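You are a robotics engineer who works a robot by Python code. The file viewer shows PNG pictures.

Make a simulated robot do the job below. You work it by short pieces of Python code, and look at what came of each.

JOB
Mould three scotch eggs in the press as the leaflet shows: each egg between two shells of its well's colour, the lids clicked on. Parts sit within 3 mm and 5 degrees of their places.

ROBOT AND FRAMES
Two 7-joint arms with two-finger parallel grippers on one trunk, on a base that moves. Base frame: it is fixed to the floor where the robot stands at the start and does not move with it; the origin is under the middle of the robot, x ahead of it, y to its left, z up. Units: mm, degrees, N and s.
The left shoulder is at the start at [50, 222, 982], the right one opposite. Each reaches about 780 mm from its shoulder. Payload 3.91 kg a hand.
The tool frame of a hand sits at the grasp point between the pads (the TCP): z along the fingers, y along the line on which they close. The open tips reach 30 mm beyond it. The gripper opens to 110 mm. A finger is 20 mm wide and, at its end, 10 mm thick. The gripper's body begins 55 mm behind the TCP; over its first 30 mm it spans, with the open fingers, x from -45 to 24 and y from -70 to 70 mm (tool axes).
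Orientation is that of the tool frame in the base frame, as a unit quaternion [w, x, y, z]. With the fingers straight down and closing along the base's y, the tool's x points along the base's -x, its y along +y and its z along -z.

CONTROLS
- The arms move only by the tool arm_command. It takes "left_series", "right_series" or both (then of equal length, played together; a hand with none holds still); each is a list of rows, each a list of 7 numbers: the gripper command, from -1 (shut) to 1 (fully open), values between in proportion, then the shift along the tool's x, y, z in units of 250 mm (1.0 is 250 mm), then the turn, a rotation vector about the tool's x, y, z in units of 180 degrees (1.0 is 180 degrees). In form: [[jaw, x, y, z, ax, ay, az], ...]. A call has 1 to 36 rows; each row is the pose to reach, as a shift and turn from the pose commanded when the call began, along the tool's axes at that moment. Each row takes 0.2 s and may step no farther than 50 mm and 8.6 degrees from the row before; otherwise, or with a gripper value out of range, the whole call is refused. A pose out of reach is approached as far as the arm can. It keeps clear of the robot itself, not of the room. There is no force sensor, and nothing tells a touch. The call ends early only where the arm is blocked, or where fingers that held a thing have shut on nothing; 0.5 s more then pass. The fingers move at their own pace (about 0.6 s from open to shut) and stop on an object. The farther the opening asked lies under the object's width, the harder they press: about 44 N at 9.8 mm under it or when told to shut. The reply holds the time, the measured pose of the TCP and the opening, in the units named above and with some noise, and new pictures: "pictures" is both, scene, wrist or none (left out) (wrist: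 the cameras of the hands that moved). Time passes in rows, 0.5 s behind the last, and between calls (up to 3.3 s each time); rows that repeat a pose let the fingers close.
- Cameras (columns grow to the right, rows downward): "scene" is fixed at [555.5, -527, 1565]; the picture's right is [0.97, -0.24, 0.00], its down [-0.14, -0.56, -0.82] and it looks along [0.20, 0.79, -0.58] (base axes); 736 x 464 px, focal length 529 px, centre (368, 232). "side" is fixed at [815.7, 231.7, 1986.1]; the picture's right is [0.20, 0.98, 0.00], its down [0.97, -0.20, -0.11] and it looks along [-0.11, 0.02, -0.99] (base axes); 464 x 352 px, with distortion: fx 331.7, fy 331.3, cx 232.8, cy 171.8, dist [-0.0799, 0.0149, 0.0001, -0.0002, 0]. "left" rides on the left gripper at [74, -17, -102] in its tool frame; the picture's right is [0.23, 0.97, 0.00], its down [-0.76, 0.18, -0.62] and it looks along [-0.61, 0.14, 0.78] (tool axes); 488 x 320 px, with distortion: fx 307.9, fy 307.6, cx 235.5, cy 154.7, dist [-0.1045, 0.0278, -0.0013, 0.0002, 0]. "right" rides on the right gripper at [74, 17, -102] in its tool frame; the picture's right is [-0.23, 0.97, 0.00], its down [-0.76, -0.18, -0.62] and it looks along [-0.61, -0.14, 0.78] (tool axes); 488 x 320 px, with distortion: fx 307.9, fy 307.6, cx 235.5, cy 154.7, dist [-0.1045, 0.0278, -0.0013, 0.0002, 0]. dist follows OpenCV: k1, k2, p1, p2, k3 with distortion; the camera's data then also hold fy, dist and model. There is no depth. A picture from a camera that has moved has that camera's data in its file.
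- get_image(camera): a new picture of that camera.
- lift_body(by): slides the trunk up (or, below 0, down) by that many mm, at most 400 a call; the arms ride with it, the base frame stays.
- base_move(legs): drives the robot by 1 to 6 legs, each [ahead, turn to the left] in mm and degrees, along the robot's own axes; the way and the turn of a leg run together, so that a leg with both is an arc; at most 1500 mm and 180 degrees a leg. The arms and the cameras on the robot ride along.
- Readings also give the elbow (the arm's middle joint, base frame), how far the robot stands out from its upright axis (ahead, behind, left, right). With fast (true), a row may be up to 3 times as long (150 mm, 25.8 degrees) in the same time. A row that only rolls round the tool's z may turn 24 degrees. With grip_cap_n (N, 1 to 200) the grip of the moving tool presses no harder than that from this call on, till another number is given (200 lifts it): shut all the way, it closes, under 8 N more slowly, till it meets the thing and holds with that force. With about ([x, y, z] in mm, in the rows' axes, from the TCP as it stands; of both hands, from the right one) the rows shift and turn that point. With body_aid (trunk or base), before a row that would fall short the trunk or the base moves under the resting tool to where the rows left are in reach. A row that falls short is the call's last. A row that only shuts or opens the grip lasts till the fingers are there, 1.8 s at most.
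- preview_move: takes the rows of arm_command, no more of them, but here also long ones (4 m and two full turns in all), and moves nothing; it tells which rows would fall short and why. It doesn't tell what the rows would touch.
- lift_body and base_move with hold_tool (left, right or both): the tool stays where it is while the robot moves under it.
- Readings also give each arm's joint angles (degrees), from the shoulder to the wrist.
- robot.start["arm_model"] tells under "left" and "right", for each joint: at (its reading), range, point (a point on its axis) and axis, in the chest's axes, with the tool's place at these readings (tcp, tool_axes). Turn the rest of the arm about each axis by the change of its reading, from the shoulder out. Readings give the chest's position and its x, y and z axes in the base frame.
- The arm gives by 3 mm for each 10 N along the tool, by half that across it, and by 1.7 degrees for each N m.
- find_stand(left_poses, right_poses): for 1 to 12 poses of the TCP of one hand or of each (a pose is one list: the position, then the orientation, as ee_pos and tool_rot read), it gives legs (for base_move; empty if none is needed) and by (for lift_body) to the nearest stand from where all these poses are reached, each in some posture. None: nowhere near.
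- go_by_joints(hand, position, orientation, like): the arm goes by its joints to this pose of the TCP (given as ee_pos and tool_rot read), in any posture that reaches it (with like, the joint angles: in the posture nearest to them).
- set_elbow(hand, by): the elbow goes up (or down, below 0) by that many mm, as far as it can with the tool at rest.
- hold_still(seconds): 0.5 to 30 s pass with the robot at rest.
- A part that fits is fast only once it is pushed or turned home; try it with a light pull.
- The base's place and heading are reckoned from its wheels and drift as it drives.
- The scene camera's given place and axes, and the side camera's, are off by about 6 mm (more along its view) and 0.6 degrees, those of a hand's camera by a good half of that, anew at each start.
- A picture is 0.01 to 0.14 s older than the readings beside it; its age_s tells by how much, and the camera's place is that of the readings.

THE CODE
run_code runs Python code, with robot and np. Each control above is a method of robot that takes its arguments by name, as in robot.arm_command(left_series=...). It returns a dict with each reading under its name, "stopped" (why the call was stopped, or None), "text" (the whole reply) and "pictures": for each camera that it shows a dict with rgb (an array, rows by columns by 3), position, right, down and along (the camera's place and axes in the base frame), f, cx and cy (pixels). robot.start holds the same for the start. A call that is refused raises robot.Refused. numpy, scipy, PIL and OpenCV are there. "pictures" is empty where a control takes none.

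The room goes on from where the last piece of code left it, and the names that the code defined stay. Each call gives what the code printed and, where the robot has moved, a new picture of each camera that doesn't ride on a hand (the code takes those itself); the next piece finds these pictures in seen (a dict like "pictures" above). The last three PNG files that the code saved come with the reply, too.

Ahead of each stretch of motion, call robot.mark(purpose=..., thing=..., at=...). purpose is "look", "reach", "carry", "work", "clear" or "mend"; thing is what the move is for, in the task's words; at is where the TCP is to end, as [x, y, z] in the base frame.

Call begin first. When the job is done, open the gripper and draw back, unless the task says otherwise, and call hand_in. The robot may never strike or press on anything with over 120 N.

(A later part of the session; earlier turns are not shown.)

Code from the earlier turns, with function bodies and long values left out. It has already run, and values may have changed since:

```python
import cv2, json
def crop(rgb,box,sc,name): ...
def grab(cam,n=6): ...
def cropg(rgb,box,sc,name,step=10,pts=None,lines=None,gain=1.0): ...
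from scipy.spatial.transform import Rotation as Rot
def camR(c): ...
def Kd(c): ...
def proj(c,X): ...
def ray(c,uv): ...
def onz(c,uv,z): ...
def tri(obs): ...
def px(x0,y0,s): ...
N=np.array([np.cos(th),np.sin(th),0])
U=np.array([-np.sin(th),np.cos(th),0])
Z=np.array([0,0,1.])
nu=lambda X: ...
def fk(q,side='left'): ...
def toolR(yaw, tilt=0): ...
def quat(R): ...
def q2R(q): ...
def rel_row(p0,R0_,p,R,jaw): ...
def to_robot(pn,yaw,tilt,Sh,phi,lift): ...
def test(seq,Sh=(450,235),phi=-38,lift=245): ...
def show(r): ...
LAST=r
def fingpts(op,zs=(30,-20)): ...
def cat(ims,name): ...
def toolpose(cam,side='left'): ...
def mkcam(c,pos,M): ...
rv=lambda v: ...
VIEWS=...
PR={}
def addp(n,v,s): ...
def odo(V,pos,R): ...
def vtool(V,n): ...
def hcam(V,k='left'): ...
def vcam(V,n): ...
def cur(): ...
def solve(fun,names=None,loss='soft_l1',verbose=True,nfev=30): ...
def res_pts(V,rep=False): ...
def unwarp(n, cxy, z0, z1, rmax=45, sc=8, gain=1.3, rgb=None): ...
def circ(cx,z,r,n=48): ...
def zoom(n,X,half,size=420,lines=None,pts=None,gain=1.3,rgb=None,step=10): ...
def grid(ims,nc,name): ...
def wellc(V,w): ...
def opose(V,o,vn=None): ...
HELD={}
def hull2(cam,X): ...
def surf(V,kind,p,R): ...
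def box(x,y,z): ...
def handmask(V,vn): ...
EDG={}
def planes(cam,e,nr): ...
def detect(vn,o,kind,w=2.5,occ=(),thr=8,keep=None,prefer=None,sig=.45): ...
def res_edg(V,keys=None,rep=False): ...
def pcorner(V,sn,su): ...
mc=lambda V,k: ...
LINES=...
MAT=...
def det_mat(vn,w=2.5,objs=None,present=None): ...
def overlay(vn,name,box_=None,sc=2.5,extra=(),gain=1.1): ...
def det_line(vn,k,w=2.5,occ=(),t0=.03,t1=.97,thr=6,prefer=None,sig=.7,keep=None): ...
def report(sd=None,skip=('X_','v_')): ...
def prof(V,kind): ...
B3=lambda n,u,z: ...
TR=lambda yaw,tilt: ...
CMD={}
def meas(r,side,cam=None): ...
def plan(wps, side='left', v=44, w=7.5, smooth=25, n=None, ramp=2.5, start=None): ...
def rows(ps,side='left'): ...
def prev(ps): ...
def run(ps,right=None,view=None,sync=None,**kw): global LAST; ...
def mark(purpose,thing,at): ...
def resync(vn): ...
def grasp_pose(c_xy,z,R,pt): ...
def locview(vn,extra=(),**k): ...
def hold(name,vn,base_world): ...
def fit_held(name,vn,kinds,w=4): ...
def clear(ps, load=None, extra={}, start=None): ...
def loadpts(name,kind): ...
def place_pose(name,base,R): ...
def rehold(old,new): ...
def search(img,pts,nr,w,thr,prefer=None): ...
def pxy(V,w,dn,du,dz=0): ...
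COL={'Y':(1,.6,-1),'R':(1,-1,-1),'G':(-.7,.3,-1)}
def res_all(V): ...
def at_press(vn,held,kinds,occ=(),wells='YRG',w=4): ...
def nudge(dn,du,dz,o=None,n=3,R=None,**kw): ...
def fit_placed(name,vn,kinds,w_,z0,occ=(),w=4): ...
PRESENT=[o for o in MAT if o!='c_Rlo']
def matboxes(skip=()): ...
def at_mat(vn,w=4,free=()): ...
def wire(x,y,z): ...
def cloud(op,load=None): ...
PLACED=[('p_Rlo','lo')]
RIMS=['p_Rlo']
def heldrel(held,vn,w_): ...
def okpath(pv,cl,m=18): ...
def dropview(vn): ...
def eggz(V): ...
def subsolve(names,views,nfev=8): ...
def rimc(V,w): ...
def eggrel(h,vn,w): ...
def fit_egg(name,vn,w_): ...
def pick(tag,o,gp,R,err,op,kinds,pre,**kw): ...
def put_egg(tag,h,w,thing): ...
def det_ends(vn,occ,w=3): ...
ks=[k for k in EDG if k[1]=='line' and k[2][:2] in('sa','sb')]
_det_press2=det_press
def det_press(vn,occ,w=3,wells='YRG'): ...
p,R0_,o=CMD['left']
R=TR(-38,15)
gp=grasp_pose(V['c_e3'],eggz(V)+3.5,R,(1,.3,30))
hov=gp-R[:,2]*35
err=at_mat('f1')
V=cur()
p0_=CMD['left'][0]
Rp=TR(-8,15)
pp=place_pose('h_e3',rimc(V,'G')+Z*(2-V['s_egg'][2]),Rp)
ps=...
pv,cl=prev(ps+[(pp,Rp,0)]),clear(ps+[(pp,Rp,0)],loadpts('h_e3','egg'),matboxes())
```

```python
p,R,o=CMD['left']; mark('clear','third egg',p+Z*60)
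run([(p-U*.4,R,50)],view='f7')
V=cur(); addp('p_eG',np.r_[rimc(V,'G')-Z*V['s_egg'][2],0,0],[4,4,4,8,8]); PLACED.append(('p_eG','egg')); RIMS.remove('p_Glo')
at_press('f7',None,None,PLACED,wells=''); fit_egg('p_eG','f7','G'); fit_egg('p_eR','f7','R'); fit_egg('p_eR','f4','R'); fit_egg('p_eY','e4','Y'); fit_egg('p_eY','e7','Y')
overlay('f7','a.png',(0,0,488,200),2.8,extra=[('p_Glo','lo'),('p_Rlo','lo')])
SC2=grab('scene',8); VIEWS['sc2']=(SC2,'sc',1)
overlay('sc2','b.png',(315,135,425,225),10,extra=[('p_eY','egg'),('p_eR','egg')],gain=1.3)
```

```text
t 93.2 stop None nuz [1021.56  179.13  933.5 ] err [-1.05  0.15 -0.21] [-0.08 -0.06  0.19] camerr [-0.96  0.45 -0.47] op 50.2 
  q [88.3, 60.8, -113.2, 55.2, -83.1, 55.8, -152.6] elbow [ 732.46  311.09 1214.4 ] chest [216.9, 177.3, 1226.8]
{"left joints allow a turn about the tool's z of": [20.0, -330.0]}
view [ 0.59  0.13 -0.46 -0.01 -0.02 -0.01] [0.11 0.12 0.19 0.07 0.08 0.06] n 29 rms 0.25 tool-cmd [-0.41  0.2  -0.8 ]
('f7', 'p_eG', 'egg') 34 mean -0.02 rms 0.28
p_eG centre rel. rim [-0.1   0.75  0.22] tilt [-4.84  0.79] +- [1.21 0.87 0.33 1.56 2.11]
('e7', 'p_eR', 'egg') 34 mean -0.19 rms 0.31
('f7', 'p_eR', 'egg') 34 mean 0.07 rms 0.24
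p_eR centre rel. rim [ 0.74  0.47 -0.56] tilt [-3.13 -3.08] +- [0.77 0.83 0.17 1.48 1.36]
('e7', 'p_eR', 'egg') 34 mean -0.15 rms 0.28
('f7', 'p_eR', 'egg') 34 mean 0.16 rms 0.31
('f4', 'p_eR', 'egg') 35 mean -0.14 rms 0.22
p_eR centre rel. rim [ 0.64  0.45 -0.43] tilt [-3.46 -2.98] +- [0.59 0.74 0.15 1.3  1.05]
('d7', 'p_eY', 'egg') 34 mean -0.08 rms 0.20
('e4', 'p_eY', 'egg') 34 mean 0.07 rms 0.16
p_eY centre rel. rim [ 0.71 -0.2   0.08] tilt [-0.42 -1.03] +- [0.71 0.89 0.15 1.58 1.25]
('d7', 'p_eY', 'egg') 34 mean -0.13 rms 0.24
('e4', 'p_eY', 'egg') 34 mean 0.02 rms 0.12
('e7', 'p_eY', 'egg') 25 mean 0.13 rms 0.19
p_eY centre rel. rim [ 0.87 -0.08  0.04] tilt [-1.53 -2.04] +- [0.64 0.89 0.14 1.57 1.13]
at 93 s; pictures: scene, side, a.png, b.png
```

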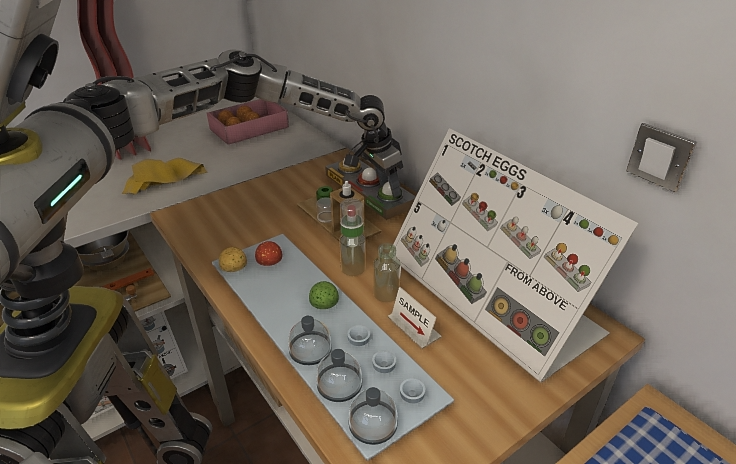

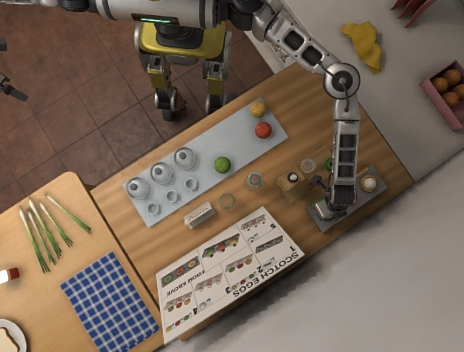

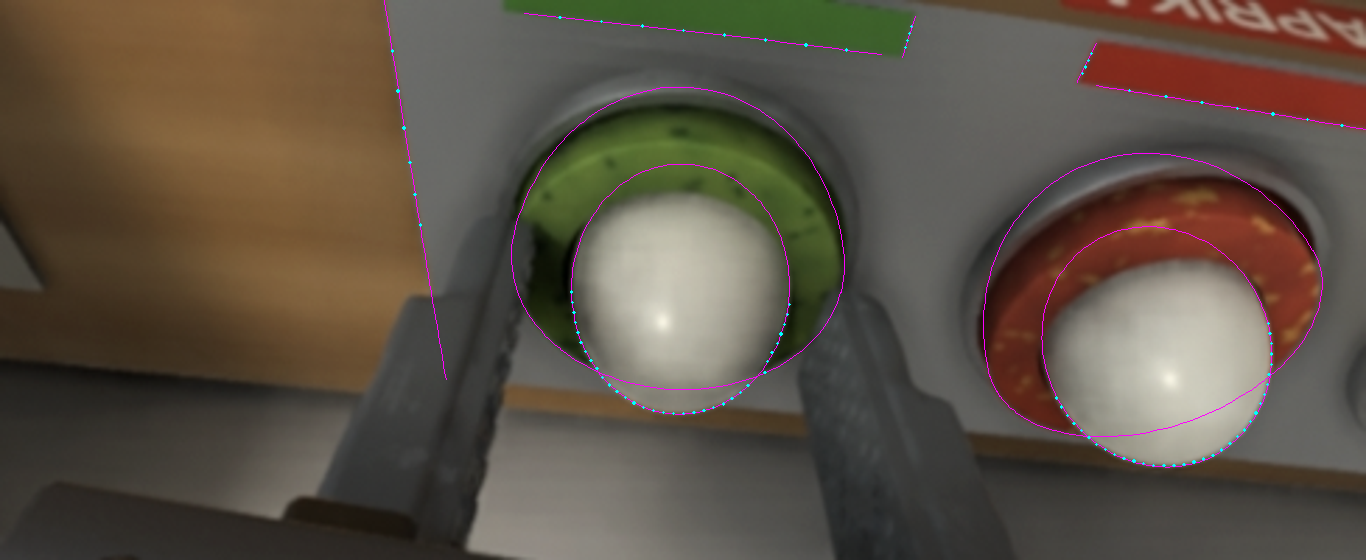

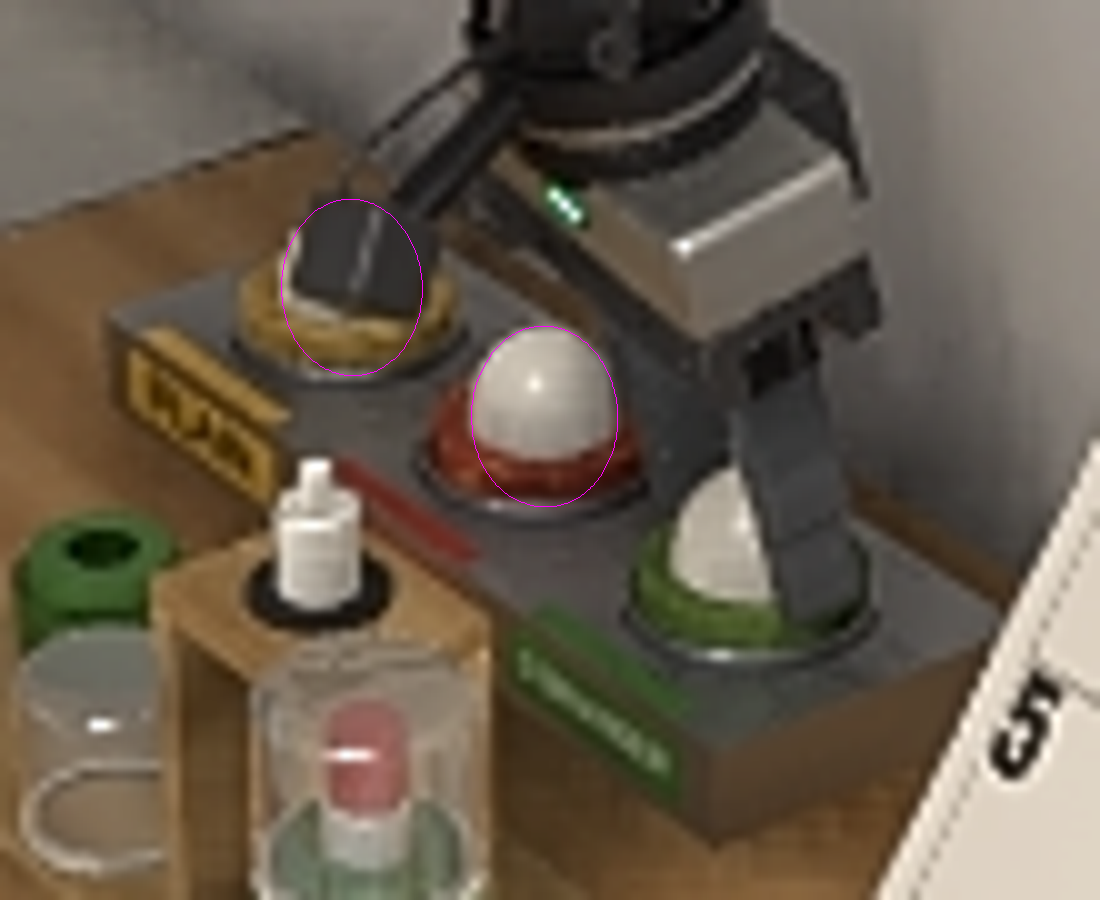

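```python
def halffit(vn,src,lim=-.1):
    V=cur(); p,Rr=opose(V,src,vn); addp('p_tmp',np.r_[p,0,0],[6,6,6,15,15])
    for ww in(3,1.5):
        V=cur(); cam=vcam(V,vn); p,Rr=opose(V,'p_tmp'); up=proj(cam,p+Z*35)-proj(cam,p); up/=np.linalg.norm(up)
        detect(vn,'p_tmp','egg',ww,keep=lambda pts,nr:nr@up>lim,thr=4); ks=[(vn,'p_tmp','egg')]
        sd=solve(lambda V:res_edg(V,ks),['p_tmp'],verbose=False)
    V=cur(); e=res_edg(V,ks)*.45; print(vn,src,'tilt',np.degrees(nu(opose(V,'p_tmp')[1][:,2])[:2]),'+-',sd['p_tmp'][3:]*e.std()/.45,'rms %.2f'%e.std(),len(e)); EDG.pop(ks[0]); PR.pop('p_tmp')
for vn,src in(('d1','c_e1'),('d2','c_e1'),('e1','c_e2'),('e2','c_e2'),('f1','c_e3'),('f2','c_e3'),('d2','c_e2'),('e2','c_e3'),('d7','p_eY'),('e4','p_eY'),('e7','p_eR'),('f4','p_eR'),('f7','p_eR'),('f7','p_eG')): halffit(vn,src)
grid([cropg(VIEWS[vn][0]['rgb'],(190,45,295,160),4.3,None) for vn in('f2','f3','f4','f5','f6','f7')],3,'a.png')
```

```text
d1 c_e1 tilt [-0.25 -0.59] +- [0.77 1.08] rms 0.16 39
d2 c_e1 tilt [-2.61 -4.3 ] +- [1.5  1.75] rms 0.30 38
e1 c_e2 tilt [-5.19  1.05] +- [0.63 1.11] rms 0.15 38
e2 c_e2 tilt [-1.73 -4.18] +- [1.5  2.53] rms 0.37 36
f1 c_e3 tilt [-3.12  1.89] +- [0.44 1.11] rms 0.14 36
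f2 c_e3 tilt [ 1.66 -1.23] +- [0.97 2.66] rms 0.40 39
d2 c_e2 tilt [1.13 1.16] +- [0.37 1.22] rms 0.20 39
e2 c_e3 tilt [-1.92  1.21] +- [0.67 0.97] rms 0.12 31
d7 p_eY tilt [-1.26 -1.48] +- [0.95 0.97] rms 0.17 37
e4 p_eY tilt [-2.09 -3.45] +- [1.11 0.46] rms 0.15 39
e7 p_eR tilt [-10.     1.23] +- [1.92 2.89] rms 0.44 33
f4 p_eR tilt [-3.92 -3.47] +- [0.62 0.34] rms 0.09 38
f7 p_eR tilt [-4.64 -3.9 ] +- [0.8  0.45] rms 0.11 38
f7 p_eG tilt [-3.87  0.34] +- [0.88 1.55] rms 0.25 38
at 93 s; pictures: a.png
```

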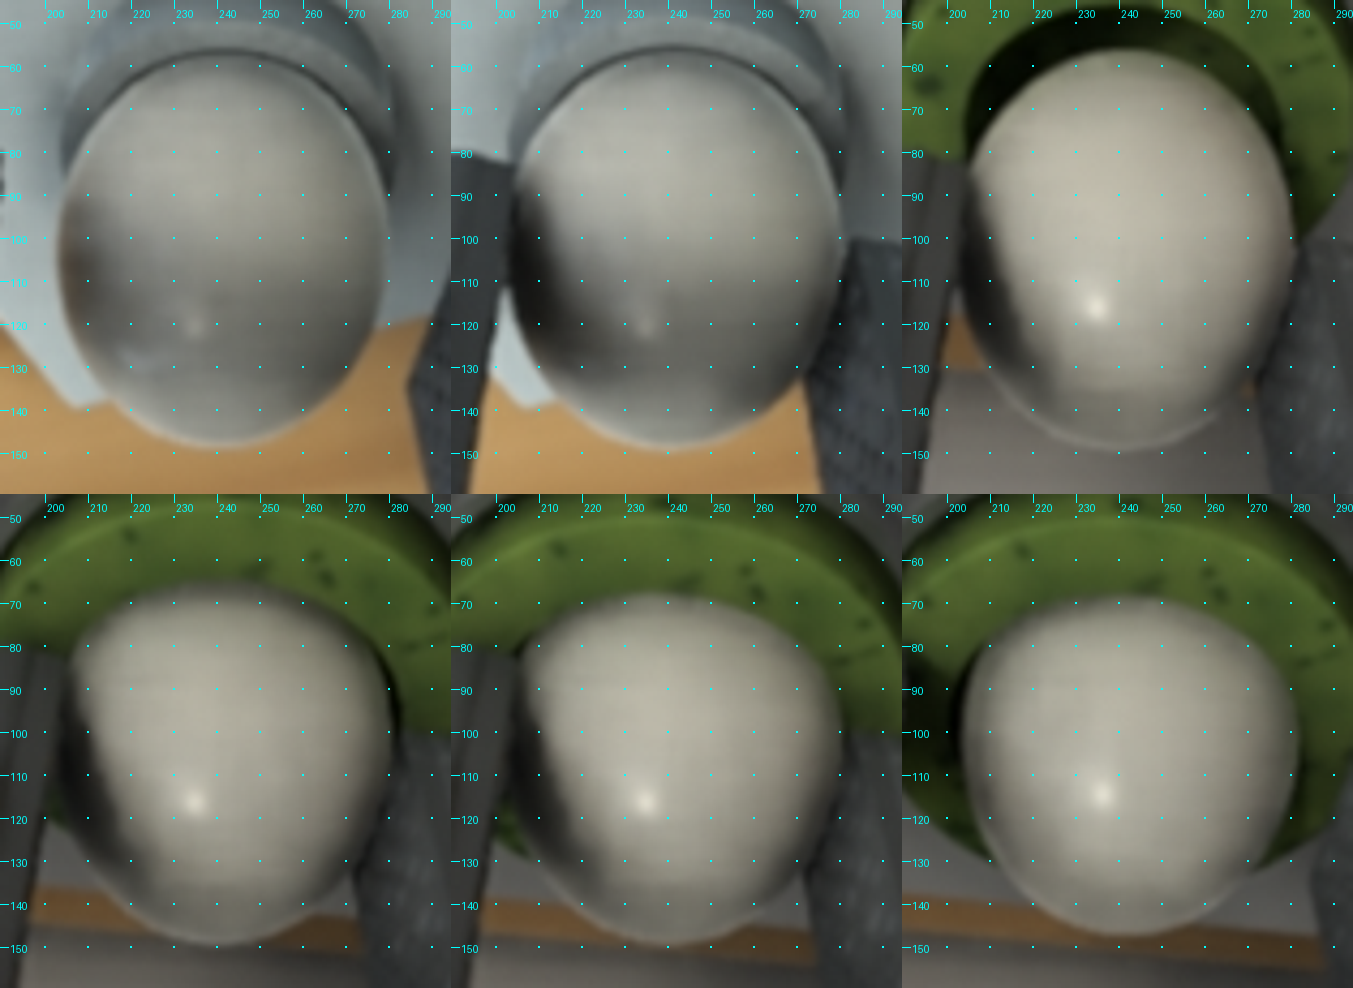

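```python
CMD['left'][0]=CMD['left'][0]+B3(-.6,.4,-.3)
V=cur(); p,R0_,o=CMD['left']
R=TR(0,15); gp=grasp_pose(V['c_Gup'],V['zmat'][0]+6.5,R,(1,.3,30)); hov=gp-R[:,2]*42
ps=plan([(p+Z*50,R0_,52),(B3(945,235,1010),TR(-5,15),58),(B3(790,235,1010),R,66),(B3(700,110,1000),R,70),(hov+Z*35+U*15,R,70),(hov,R,70)],v=44,smooth=20,ramp=3)
pv,cl=prev(ps+[(gp,R,70)]),clear(ps+[(gp,R,70)],None,matboxes(['c_Gup'])); print(len(ps),pv,cl); okpath(pv,cl)
mark('reach','green upper shell',gp)
run(ps,view='g1',grip_cap_n=10)
_at_mat=at_mat
def at_mat(vn,w=4):
    for ww in(w,2):
        det_mat(vn,ww,present=PRESENT)
        for k in('mf','ml'): det_line(vn,k,ww,[(o,MAT[o]) for o in PRESENT]+[('c_e%d'%i,'egg') for i in(1,2,3)],sig=1.5)
        ks=[k for k in EDG if k[0]==vn]; sd=solve(lambda V:res_edg(V,ks),['v_'+vn],verbose=False)
    V=cur(); e=res_edg(V,ks); p,Rt=vtool(V,vn); print('view',V['v_'+vn],'n',len(e),'rms %.2f'%np.sqrt((e**2).mean()),'tool-cmd',nu(p-CMD['left'][0]),np.degrees(Rot.from_matrix(Rt@CMD['left'][1].T).as_rotvec()))
    return p-CMD['left'][0]
err=at_mat('g1'); overlay('g1','b.png')
assert np.linalg.norm(err)<4
pick('g','c_Gup',gp,R,err,70,['up'],64)
SC3=grab('scene',8); VIEWS['sc3']=(SC3,'sc',1)
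overlay('sc3','c.png',(315,135,425,225),10,extra=[('p_eY','egg'),('p_eR','egg'),('p_eG','egg')],gain=1.3)
```

```text
18 None {'stand': (32, 8), 'pump': (27, 1), 'bottle': (49, 12), 'wall': (44, 1), 'c_k1': (17, 19)}
t 97.2 stop None nuz [690.74 -26.84 940.8 ] err [ 1.8  -3.07 -0.79] [0.02 0.15 0.04] camerr [ 2.2  -1.94 -0.67] op 69.2 
  q [93.8, 42.6, -115.5, 119.1, -112.7, 76.1, -58.4] elbow [ 745.47  220.45 1234.  ] chest [218.0, 178.2, 1225.0]
{"left joints allow a turn about the tool's z of": [120.0, -240.0]}
view [-0.45  0.12 -0.38  0.12  0.05  0.15] n 111 rms 0.46 tool-cmd [ 1.62 -2.22 -1.11] [0.22 0.18 0.24]
t 98.6 stop None nuz [699.05 -23.26 901.6 ] err [ 0.21 -0.82 -0.09] [0.02 0.15 0.04] camerr [-0.08 -0.52  0.45] op 69.2 
  q [88.9, 42.0, -117.7, 115.0, -117.7, 72.1, -58.7] elbow [ 748.78  216.34 1212.6 ] chest [218.0, 178.2, 1225.0]
{"left joints allow a turn about the tool's z of": [120.0, -270.0]}
view [ 0.39  0.15 -0.66  0.02 -0.02 -0.  ] n 91 rms 0.45 tool-cmd [ 0.49 -0.68 -0.48] [0.07 0.11 0.06]
residual (tool axes) [ 0.42  0.65 -0.31]
t 100.0 stop None nuz [698.87 -24.26 902.3 ] err [-0.41 -1.24  0.78] [0.02 0.15 0.04] camerr [ 1.52 -0.22 -0.62] op 57.5 
  q [88.8, 41.9, -117.6, 114.7, -117.6, 72.0, -59.0] elbow [ 748.78  216.34 1212.6 ] chest [218.0, 178.2, 1225.0]
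{"left joints allow a turn about the tool's z of": [120.0, -270.0]}
view [ 0.67  0.26 -0.52  0.03 -0.02 -0.02] n 76 rms 0.46 tool-cmd [ 1.28 -0.74 -0.44] [0.01 0.08 0.04]
('g3', 'h_Gup', 'up') 54 mean 0.00 rms 0.23
h_Gup [  5.49   2.48 -35.72  -0.04  -0.09] +- [0.21 0.21 0.13 0.89 0.67] base [706.57 -23.49 865.36] axis tilt n,u (deg) [-0.07  0.07]
shift on closing [-0.03 -0.03  0.08 -0.04 -0.09]
at 100 s; pictures: scene, side, b.png, a.png, c.png
```

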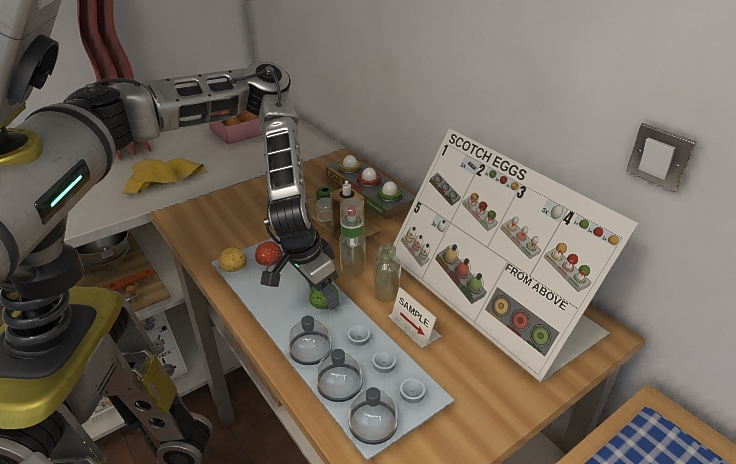

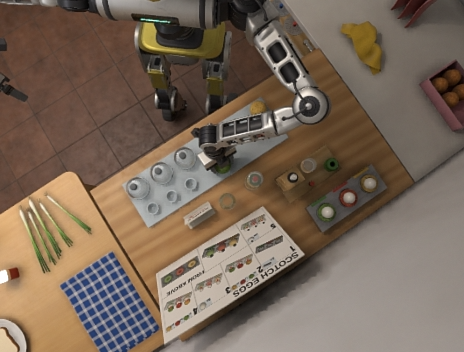

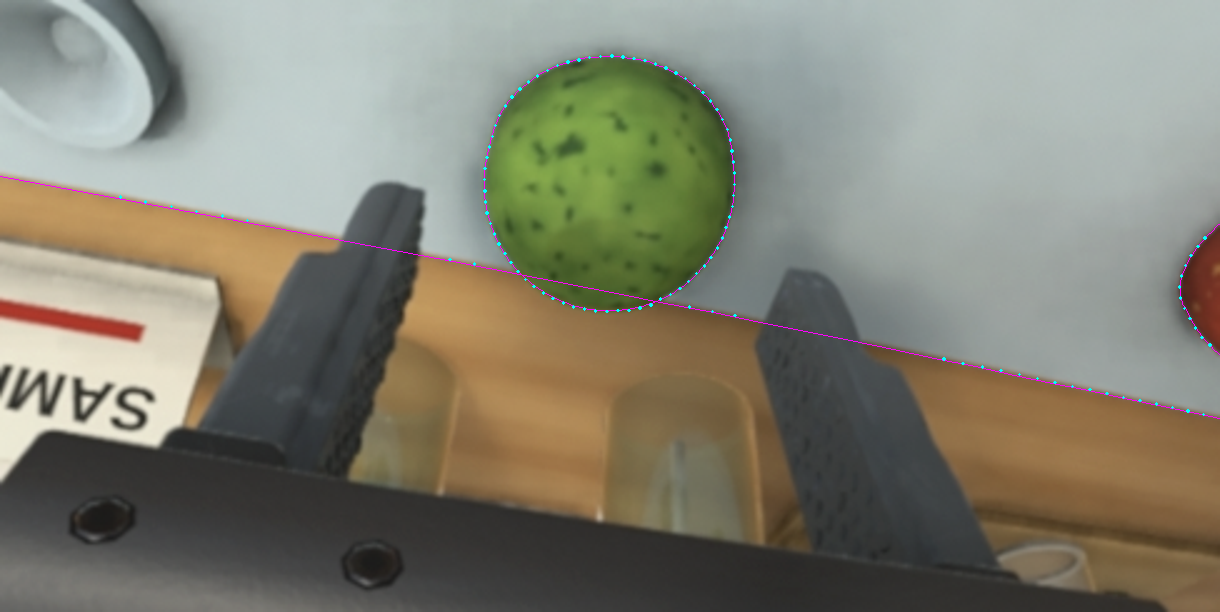

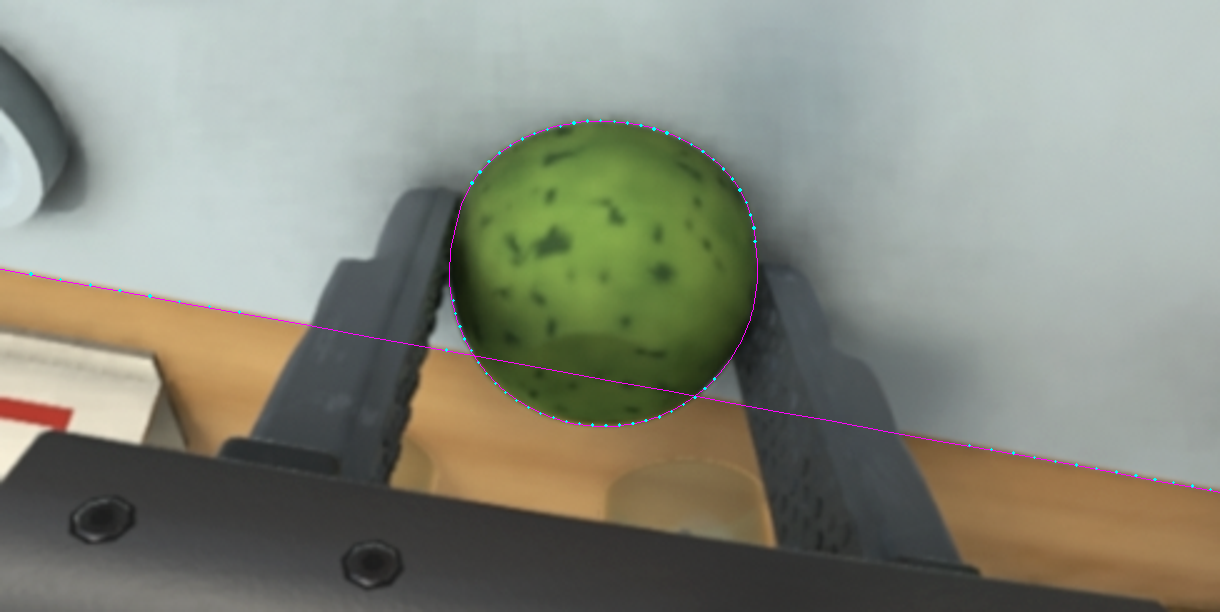

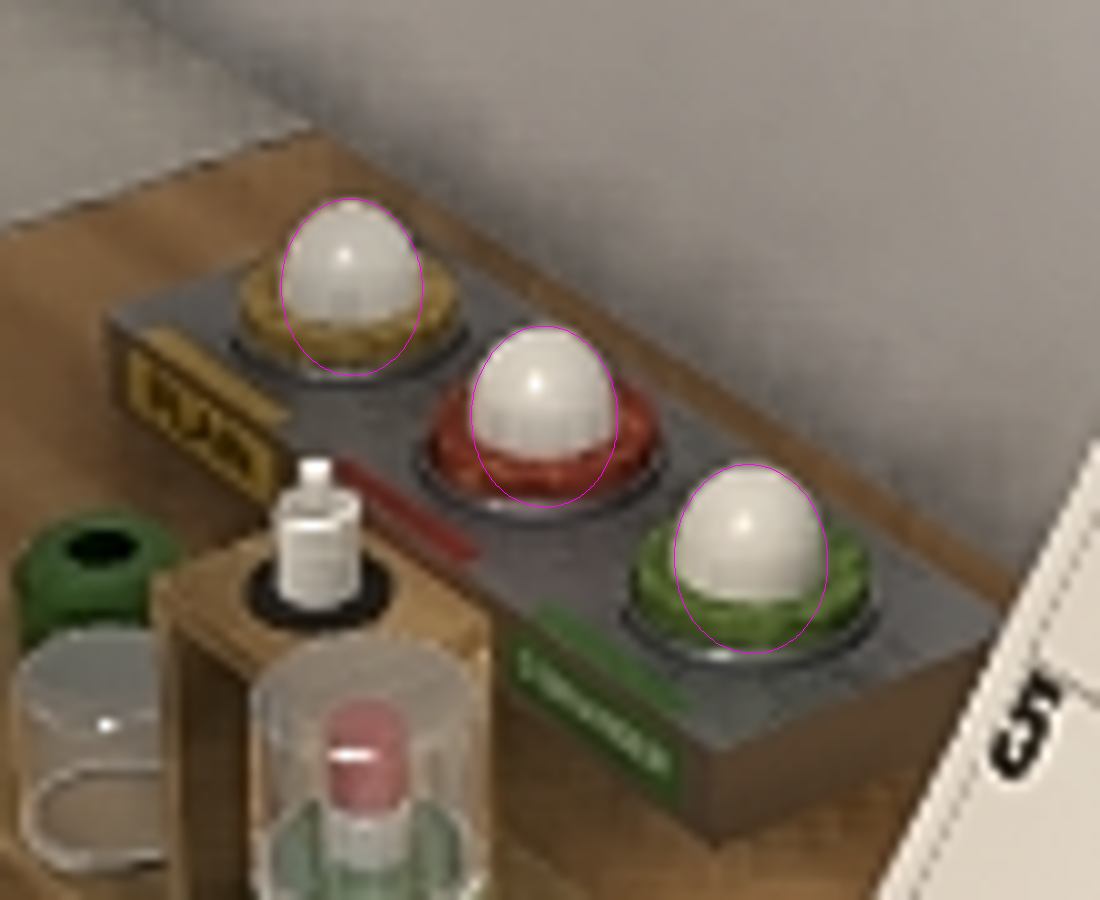

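```python
FEAT=[('p_eY','egg'),('p_eR','egg')]
_det_press3=det_press
def det_press(vn,occ,w=3,wells='YRG'):
    _det_press3(vn,occ,w,wells); V=cur(); cam=vcam(V,vn)
    for o,k in FEAT:
        p,Rr=opose(V,o); d=p-cam['position']
        if d@cam['along']<.6*np.linalg.norm(d): continue
        up=proj(cam,p+Z*35)-proj(cam,p); up/=np.linalg.norm(up)
        detect(vn,o,k,w,[x for x in occ if x[0].startswith('h_')],keep=lambda pts,nr:nr@up>.05,thr=5,sig=.7)
V=cur(); p0_=CMD['left'][0]
def domet(V,w): p,Rr=opose(V,'p_e'+w); c_=p+Rr[:,2]*(V['s_egg'][2]+3); r_=rimc(V,w); return np.r_[(c_[:2]+r_[:2])/2,r_[2]]
Rp=TR(-8,15); pp=place_pose('h_Gup',domet(V,'G'),Rp); print(nu(pp))
ps=plan([(p0_+Z*70,R,0),(B3(705,110,1005),R,0),(B3(800,240,1015),R,0),(B3(940,235,1015),TR(-5,15),0),(pp+Z*68,Rp,0),(pp+Z*31,Rp,0)],v=42,smooth=18,ramp=4)
pv,cl=prev(ps+[(pp,Rp,0)]),clear(ps+[(pp,Rp,0)],loadpts('h_Gup','up'),matboxes()); print(len(ps),pv,cl); okpath(pv,cl)
mark('carry','green upper shell',pp)
run(ps,view='g4')
rehold('h_Gup','h_Gupb'); at_press('g4','h_Gupb',['up'],PLACED,wells='')
def domerel(h,vn,w): V=cur(); return nu(opose(V,h,vn)[0]-domet(V,w))
print(domerel('h_Gup','g4','G'),domerel('h_Gupb','g4','G'))
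overlay('g4','a.png',(0,0,488,200),2.8,extra=[('h_Gup','up'),('p_Glo','loin')])
```

```text
[1023.06  179.42  935.26]
20 None {'stand': (32, 21), 'pump': (28, 21), 'bottle': (47, 6), 'wall': (43, 19), 'c_k1': (18, 1)}
t 104.5 stop None nuz [1022.41  179.11  966.5 ] err [-0.64 -0.31  0.24] [-0.14  0.27  0.31] camerr [-0.21 -1.19  0.32] op 57.5 
  q [95.0, 61.6, -116.9, 57.1, -82.2, 59.3, -152.5] elbow [ 733.99  316.83 1232.7 ] chest [216.9, 177.8, 1227.1]
{"left joints allow a turn about the tool's z of": [20.0, -320.0]}
('g4', 'h_Gupb', 'up') 53 mean 0.00 rms 0.27
h_Gupb [  5.44   2.42 -35.76  -0.42   0.  ] +- [0.21 0.22 0.13 0.91 0.66] base [1028.43  178.01  930.76] axis tilt n,u (deg) [0.4  0.49]
view [ 0.46  0.48 -0.27  0.04 -0.02 -0.03] [0.16 0.18 0.17 0.07 0.08 0.07] n 58 rms 0.22 tool-cmd [ 0.18 -0.47  0.  ]
held rel. well G [ 0.36  0.31 43.43] z 930.49 tilt [0.37 0.46]
[ 0.05 -0.48 30.98] [-0.02 -0.51 30.94]
at 104 s; pictures: scene, side, a.png
```

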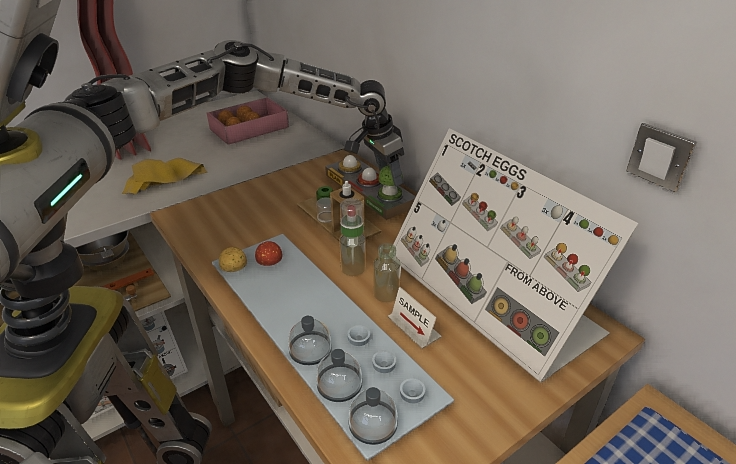

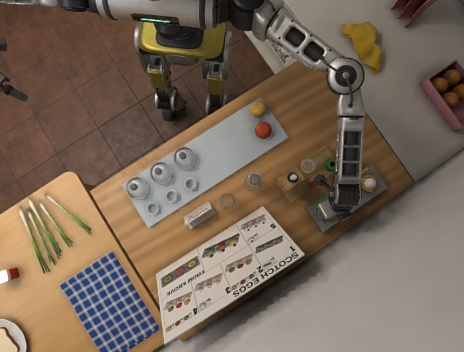

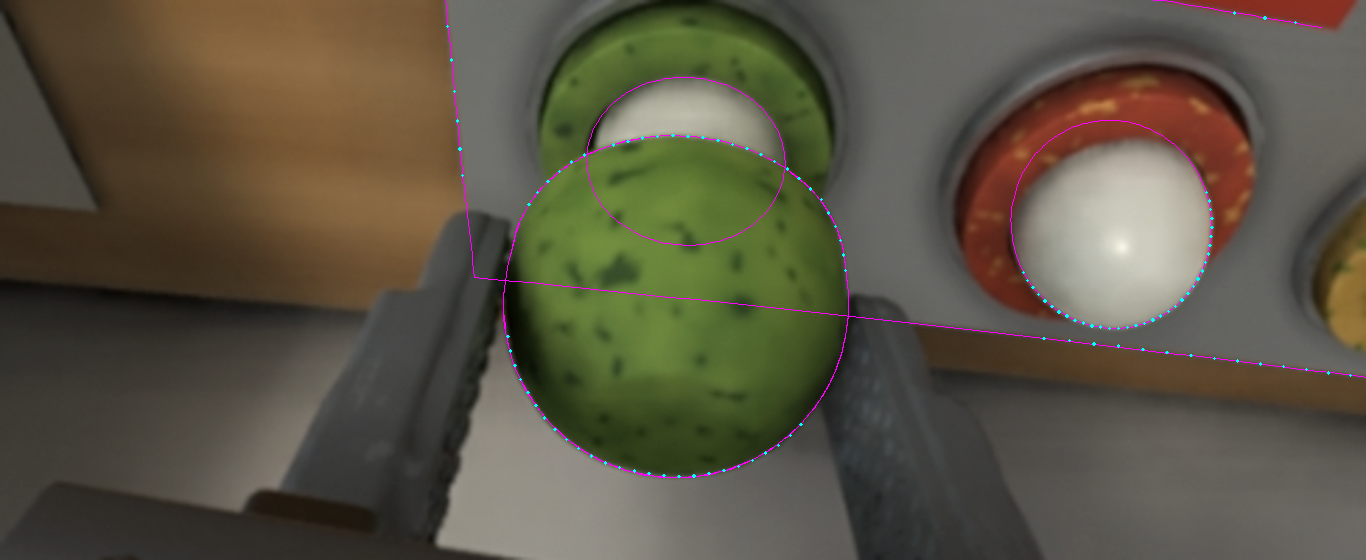

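```python
def dome_step(vn,h,w,d,z,gain=.7,n=3):
    dd=np.where(np.abs(d[:2])>.35,d[:2],0)
    nudge(-gain*dd[0],-gain*dd[1],z-d[2],n=n,view=vn)
    rehold(h,h+'c'); at_press(vn,h+'c',['up'],PLACED,wells=''); d=domerel(h+'c',vn,w); print('==',domerel(h,vn,w),d)
    overlay(vn,'a.png',(0,0,488,200),2.8,extra=[(h,'up'),('p_'+w+'lo','lo')]); EDG.pop((vn,h+'c','up'))
    return d
d=domerel('h_Gupb','g4','G')
d=dome_step('g5','h_Gup','G',d,9,n=4)
assert np.hypot(*d[:2])<2
d=dome_step('g6','h_Gup','G',d,0.2,n=3)
```

```text
t 105.5 stop None nuz [1023.17  179.67  944.5 ] err [ 0.12 -0.11  0.17] [-0.14  0.27  0.31] camerr [ 0.58 -0.26 -1.51] op 57.5 
  q [91.4, 60.5, -116.6, 55.1, -81.2, 56.4, -153.2] elbow [ 732.6   308.99 1223.3 ] chest [216.9, 177.8, 1227.1]
{"left joints allow a turn about the tool's z of": [20.0, -330.0]}
('g5', 'h_Gupc', 'up') 51 mean 0.00 rms 0.26
h_Gupc [  5.22   2.42 -35.61   0.2    0.52] +- [0.23 0.22 0.14 0.9  0.64] base [1028.99  179.07  908.02] axis tilt n,u (deg) [ 0.59 -0.34]
view [ 0.17  0.29 -0.12  0.06 -0.03  0.02] [0.13 0.14 0.14 0.07 0.08 0.07] n 58 rms 0.28 tool-cmd [ 0.61  0.03 -0.79]
held rel. well G [ 0.58  1.32 20.84] z 907.9 tilt [ 0.55 -0.38]
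== [0.46 0.42 8.24] [0.2  0.5  8.35]
t 106.6 stop None nuz [1024.53  179.02  936.7 ] err [ 1.47 -0.4   0.52] [-0.11  0.16  0.19] camerr [ 2.01 -1.42  0.29] op 57.5 
  q [90.0, 59.8, -116.4, 54.2, -80.7, 55.4, -153.5] elbow [ 735.77  312.89 1218.7 ] chest [216.9, 177.9, 1227.1]
{"left joints allow a turn about the tool's z of": [20.0, -330.0]}
('g6', 'h_Gupc', 'up') 46 mean 0.01 rms 0.60
h_Gupc [  2.63   0.71 -33.84  -2.03   1.59] +- [0.31 0.27 0.18 0.98 0.87] base [1027.35  177.78  902.74] axis tilt n,u (deg) [2.52 1.07]
view [-0.96 -0.05 -1.21  0.02 -0.01  0.03] [0.1  0.11 0.14 0.07 0.08 0.05] n 59 rms 0.31 tool-cmd [ 0.83 -0.61 -0.8 ]
held rel. well G [-2.25  0.09 14.47] z 901.53 tilt [2.5  1.06]
== [ 0.72 -0.6   0.09] [-2.63 -0.73  1.98]
at 107 s; pictures: scene, side, a.png
```

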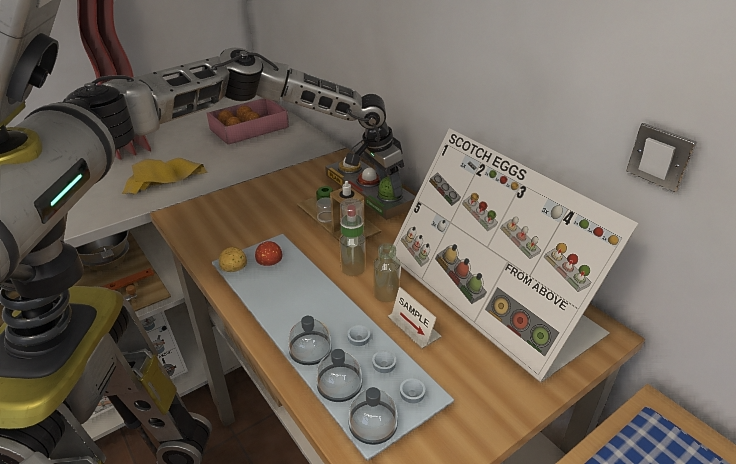

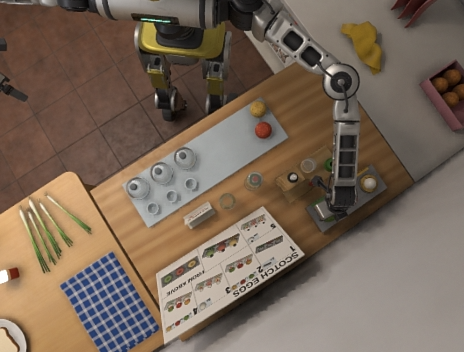

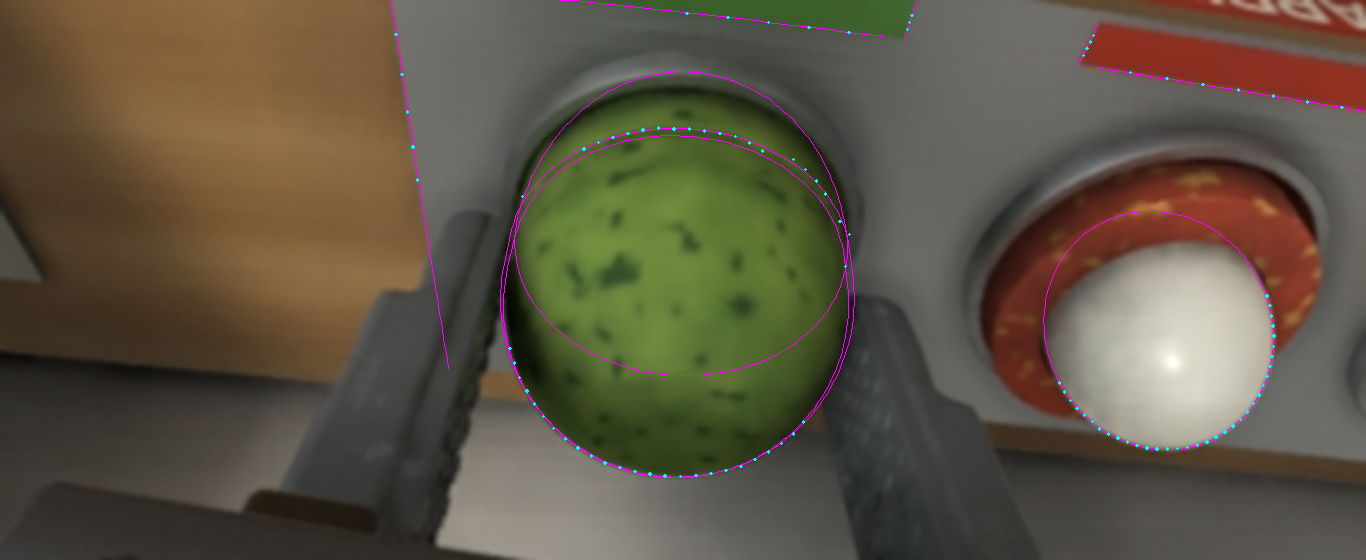

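```python
def shift(v1,v2,box_=(200,60,285,160)):
    a_=cv2.cvtColor(VIEWS[v1][0]['rgb'],cv2.COLOR_RGB2GRAY).astype(np.float32); b_=cv2.cvtColor(VIEWS[v2][0]['rgb'],cv2.COLOR_RGB2GRAY).astype(np.float32)
    hp=lambda x:np.log(x+8)-cv2.GaussianBlur(np.log(x+8),(0,0),3); x0,y0,x1,y1=box_
    Wm=np.float32([[1,0,x0],[0,1,y0]]); cc,Wm=cv2.findTransformECC(hp(a_)[y0:y1,x0:x1],hp(b_),Wm,cv2.MOTION_TRANSLATION,(3,100,1e-5),None,3)
    return np.round(Wm[:,2]-[x0,y0],2),round(cc,2)
print(shift('g3','g4'),shift('g4','g5'),shift('g5','g6'))
def release_dome(tag,last,h,w,thing):
    V=cur(); pw,_=opose(V,h,last); p,R,o=CMD['left']; mark('clear',thing,p+Z*60)
    run([(p,R,70)],view=tag+'7'); nm='p_'+w+'up'; addp(nm,np.r_[pw,0,0],[2,2,2,1,1]); PLACED.append((nm,'up'))
    if ('p_e'+w,'egg') in FEAT: FEAT.remove(('p_e'+w,'egg'))
    at_press(tag+'7',None,None,PLACED,wells=''); print('image shift on release',shift(last,tag+'7')); fit_dome(nm,tag+'7',w); FEAT.append((nm,'up'))
    overlay(tag+'7','a.png',(0,0,488,200),2.8); cropg(VIEWS[tag+'7'][0]['rgb'],(150,10,340,185),5,'b.png',step=0,gain=1.5)
def fit_dome(nm,vn,w):
    for ww in(3,2):
        V=cur(); cam=vcam(V,vn); p,Rr=opose(V,nm); up=proj(cam,p+Z*35)-proj(cam,p); up/=np.linalg.norm(up)
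        detect(vn,nm,'up',ww,keep=lambda pts,nr:nr@up>-.05,thr=5); ks=[k for k in EDG if k[1]==nm]; sd=solve(lambda V:res_edg(V,ks),[nm],verbose=False)
    V=cur(); res_edg(V,ks,True); p,Rr=opose(V,nm); print(nm,'rel. rim',nu(p-rimc(V,w)),'rel. well',nu(p-wellc(V,w)),'tilt',np.degrees(nu(Rr[:,2])[:2]),sd[nm])
release_dome('g','g6','h_Gup','G','green upper shell')
```

```text
(array([ 0.21, -0.02]), 0.9) (array([0.01, 0.04]), 0.99) (array([0.02, 0.05]), 0.98)
t 107.1 stop None nuz [1024.58  178.89  936.8 ] err [ 1.53 -0.53  0.62] [-0.11  0.16  0.19] camerr [ 2.11 -1.49  0.4 ] op 69.6 
  q [90.0, 59.8, -116.3, 54.1, -80.7, 55.4, -153.5] elbow [ 735.77  312.89 1218.7 ] chest [216.8, 177.8, 1227.1]
{"left joints allow a turn about the tool's z of": [20.0, -330.0]}
view [-0.87 -0.02 -1.17  0.   -0.02  0.04] [0.1  0.11 0.14 0.07 0.08 0.05] n 59 rms 0.35 tool-cmd [ 1.   -0.71 -0.66]
image shift on release (array([-0.01, -1.66]), 0.97)
('g7', 'p_Gup', 'up') 37 mean 0.01 rms 0.29
p_Gup rel. rim [ 0.95 -0.3  -0.66] rel. well [ 1.5   0.13 11.83] tilt [-0.02 -0.07] [0.33 0.2  0.2  0.97 0.98]
at 107 s; pictures: scene, side, a.png, b.png
```

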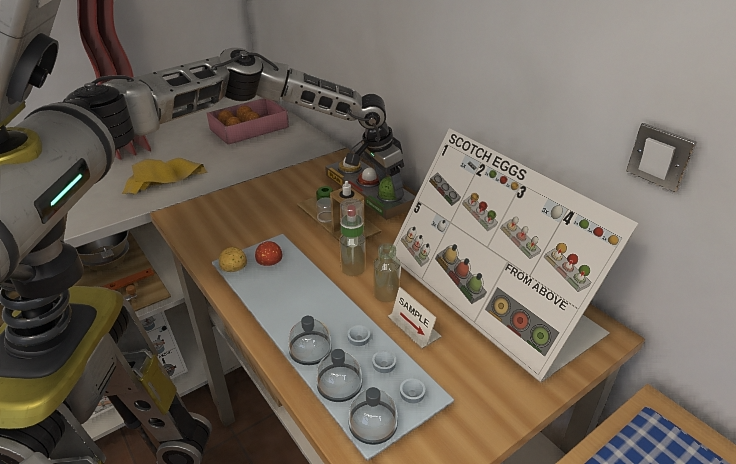

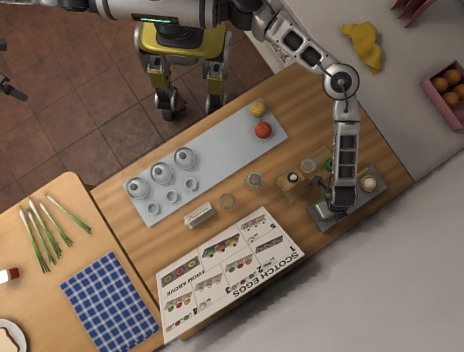

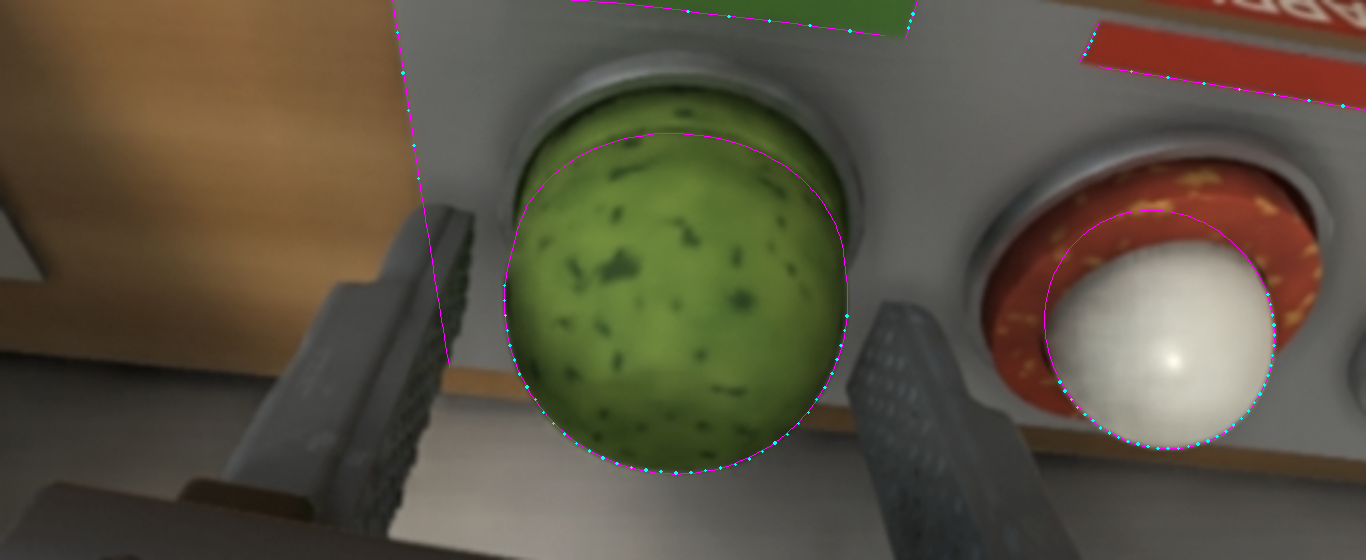

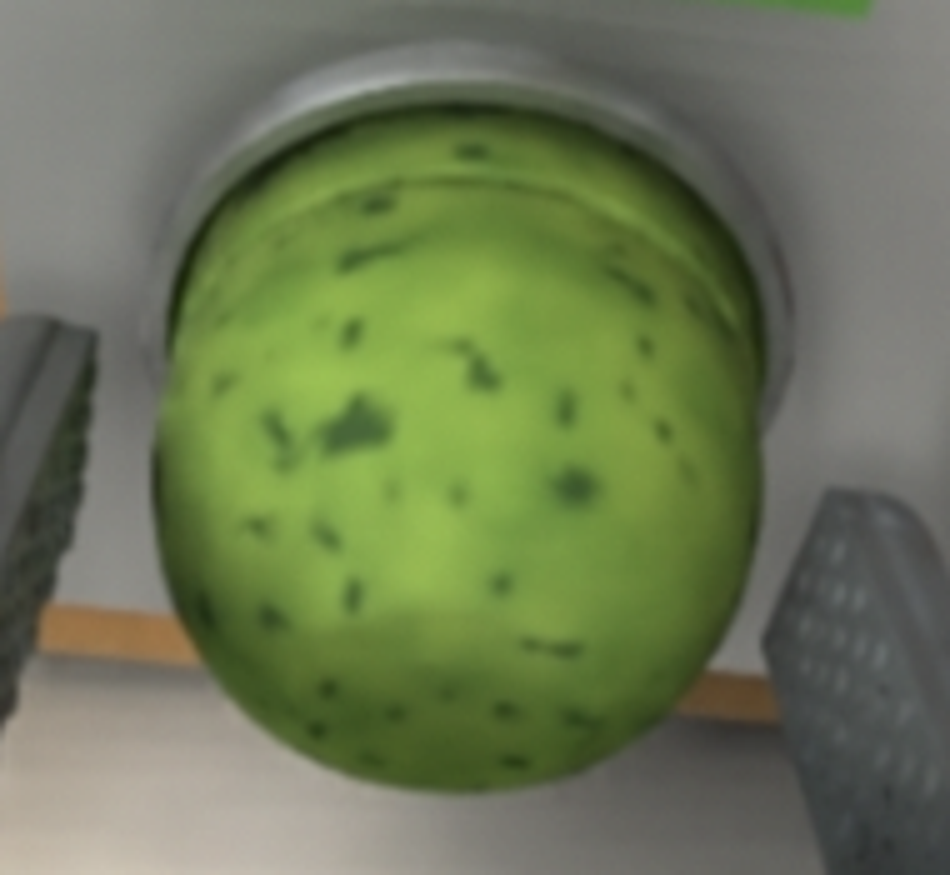

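```python
_,_,pts=fk([90,0,0,144,0,0,0]); print('min wrist dist',np.linalg.norm(pts[5]-pts[1]))
def wdist(ps):
    sh=np.array(LAST['chest position'])+np.array(LAST['chest axes']).T@[50,222.2,0]; return np.array([np.linalg.norm(p-R[:,2]*190-sh) for p,R,o in ps]).round()
def roundclear(ps,objs):
    V=cur(); out={}
    for o,k in objs:
        Sx=surf(V,k,*opose(V,o))[::7]; from scipy.spatial import cKDTree; T=cKDTree(Sx); ds=[]
        for i in range(1,len(ps)):
            for f in(.33,.67,1): ds.append((round(T.query(cloud(ps[i][2] or 57)@ps[i][1].T+ps[i-1][0]*(1-f)+ps[i][0]*f)[0].min(),1),i))
        out[o]=min(ds)
    return out
V=cur(); p,R0_,o=CMD['left']
R=TR(117,15); gp=grasp_pose(V['c_Yup'],V['zmat'][0]+6.5,R,(1,.3,30)); hov=gp-R[:,2]*42
ps=plan([(p+Z*58,R0_,70),(B3(950,230,1020),TR(5,15),70),(B3(790,240,1010),TR(65,15),70),(hov+Z*38+N*45,TR(113,15),70),(hov+Z*12+N*6,R,70),(hov,R,70)],v=44,w=8,smooth=14,ramp=3)
full=ps+[(gp,R,70)]
pv,cl=prev(full),clear(full); print(len(ps),pv,cl,wdist(full),roundclear(full,[('c_Yup','up'),('c_Rup','up'),('p_Gup','up')]))
```

```text
min wrist dist 219.2487718877568
22 None {'stand': (35, 8), 'pump': (28, 1), 'bottle': (43, 18), 'wall': (43, 1)} [537. 534. 523. 490. 457. 435. 417. 399. 382. 366. 351. 336. 323. 311. 300. 290. 280. 271. 261. 246. 240. 239. 251.] {'c_Yup': (np.float64(6.6), 22), 'c_Rup': (np.float64(13.1), 22), 'p_Gup': (np.float64(9.1), 1)}
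at 107 s; pictures: scene, side
```

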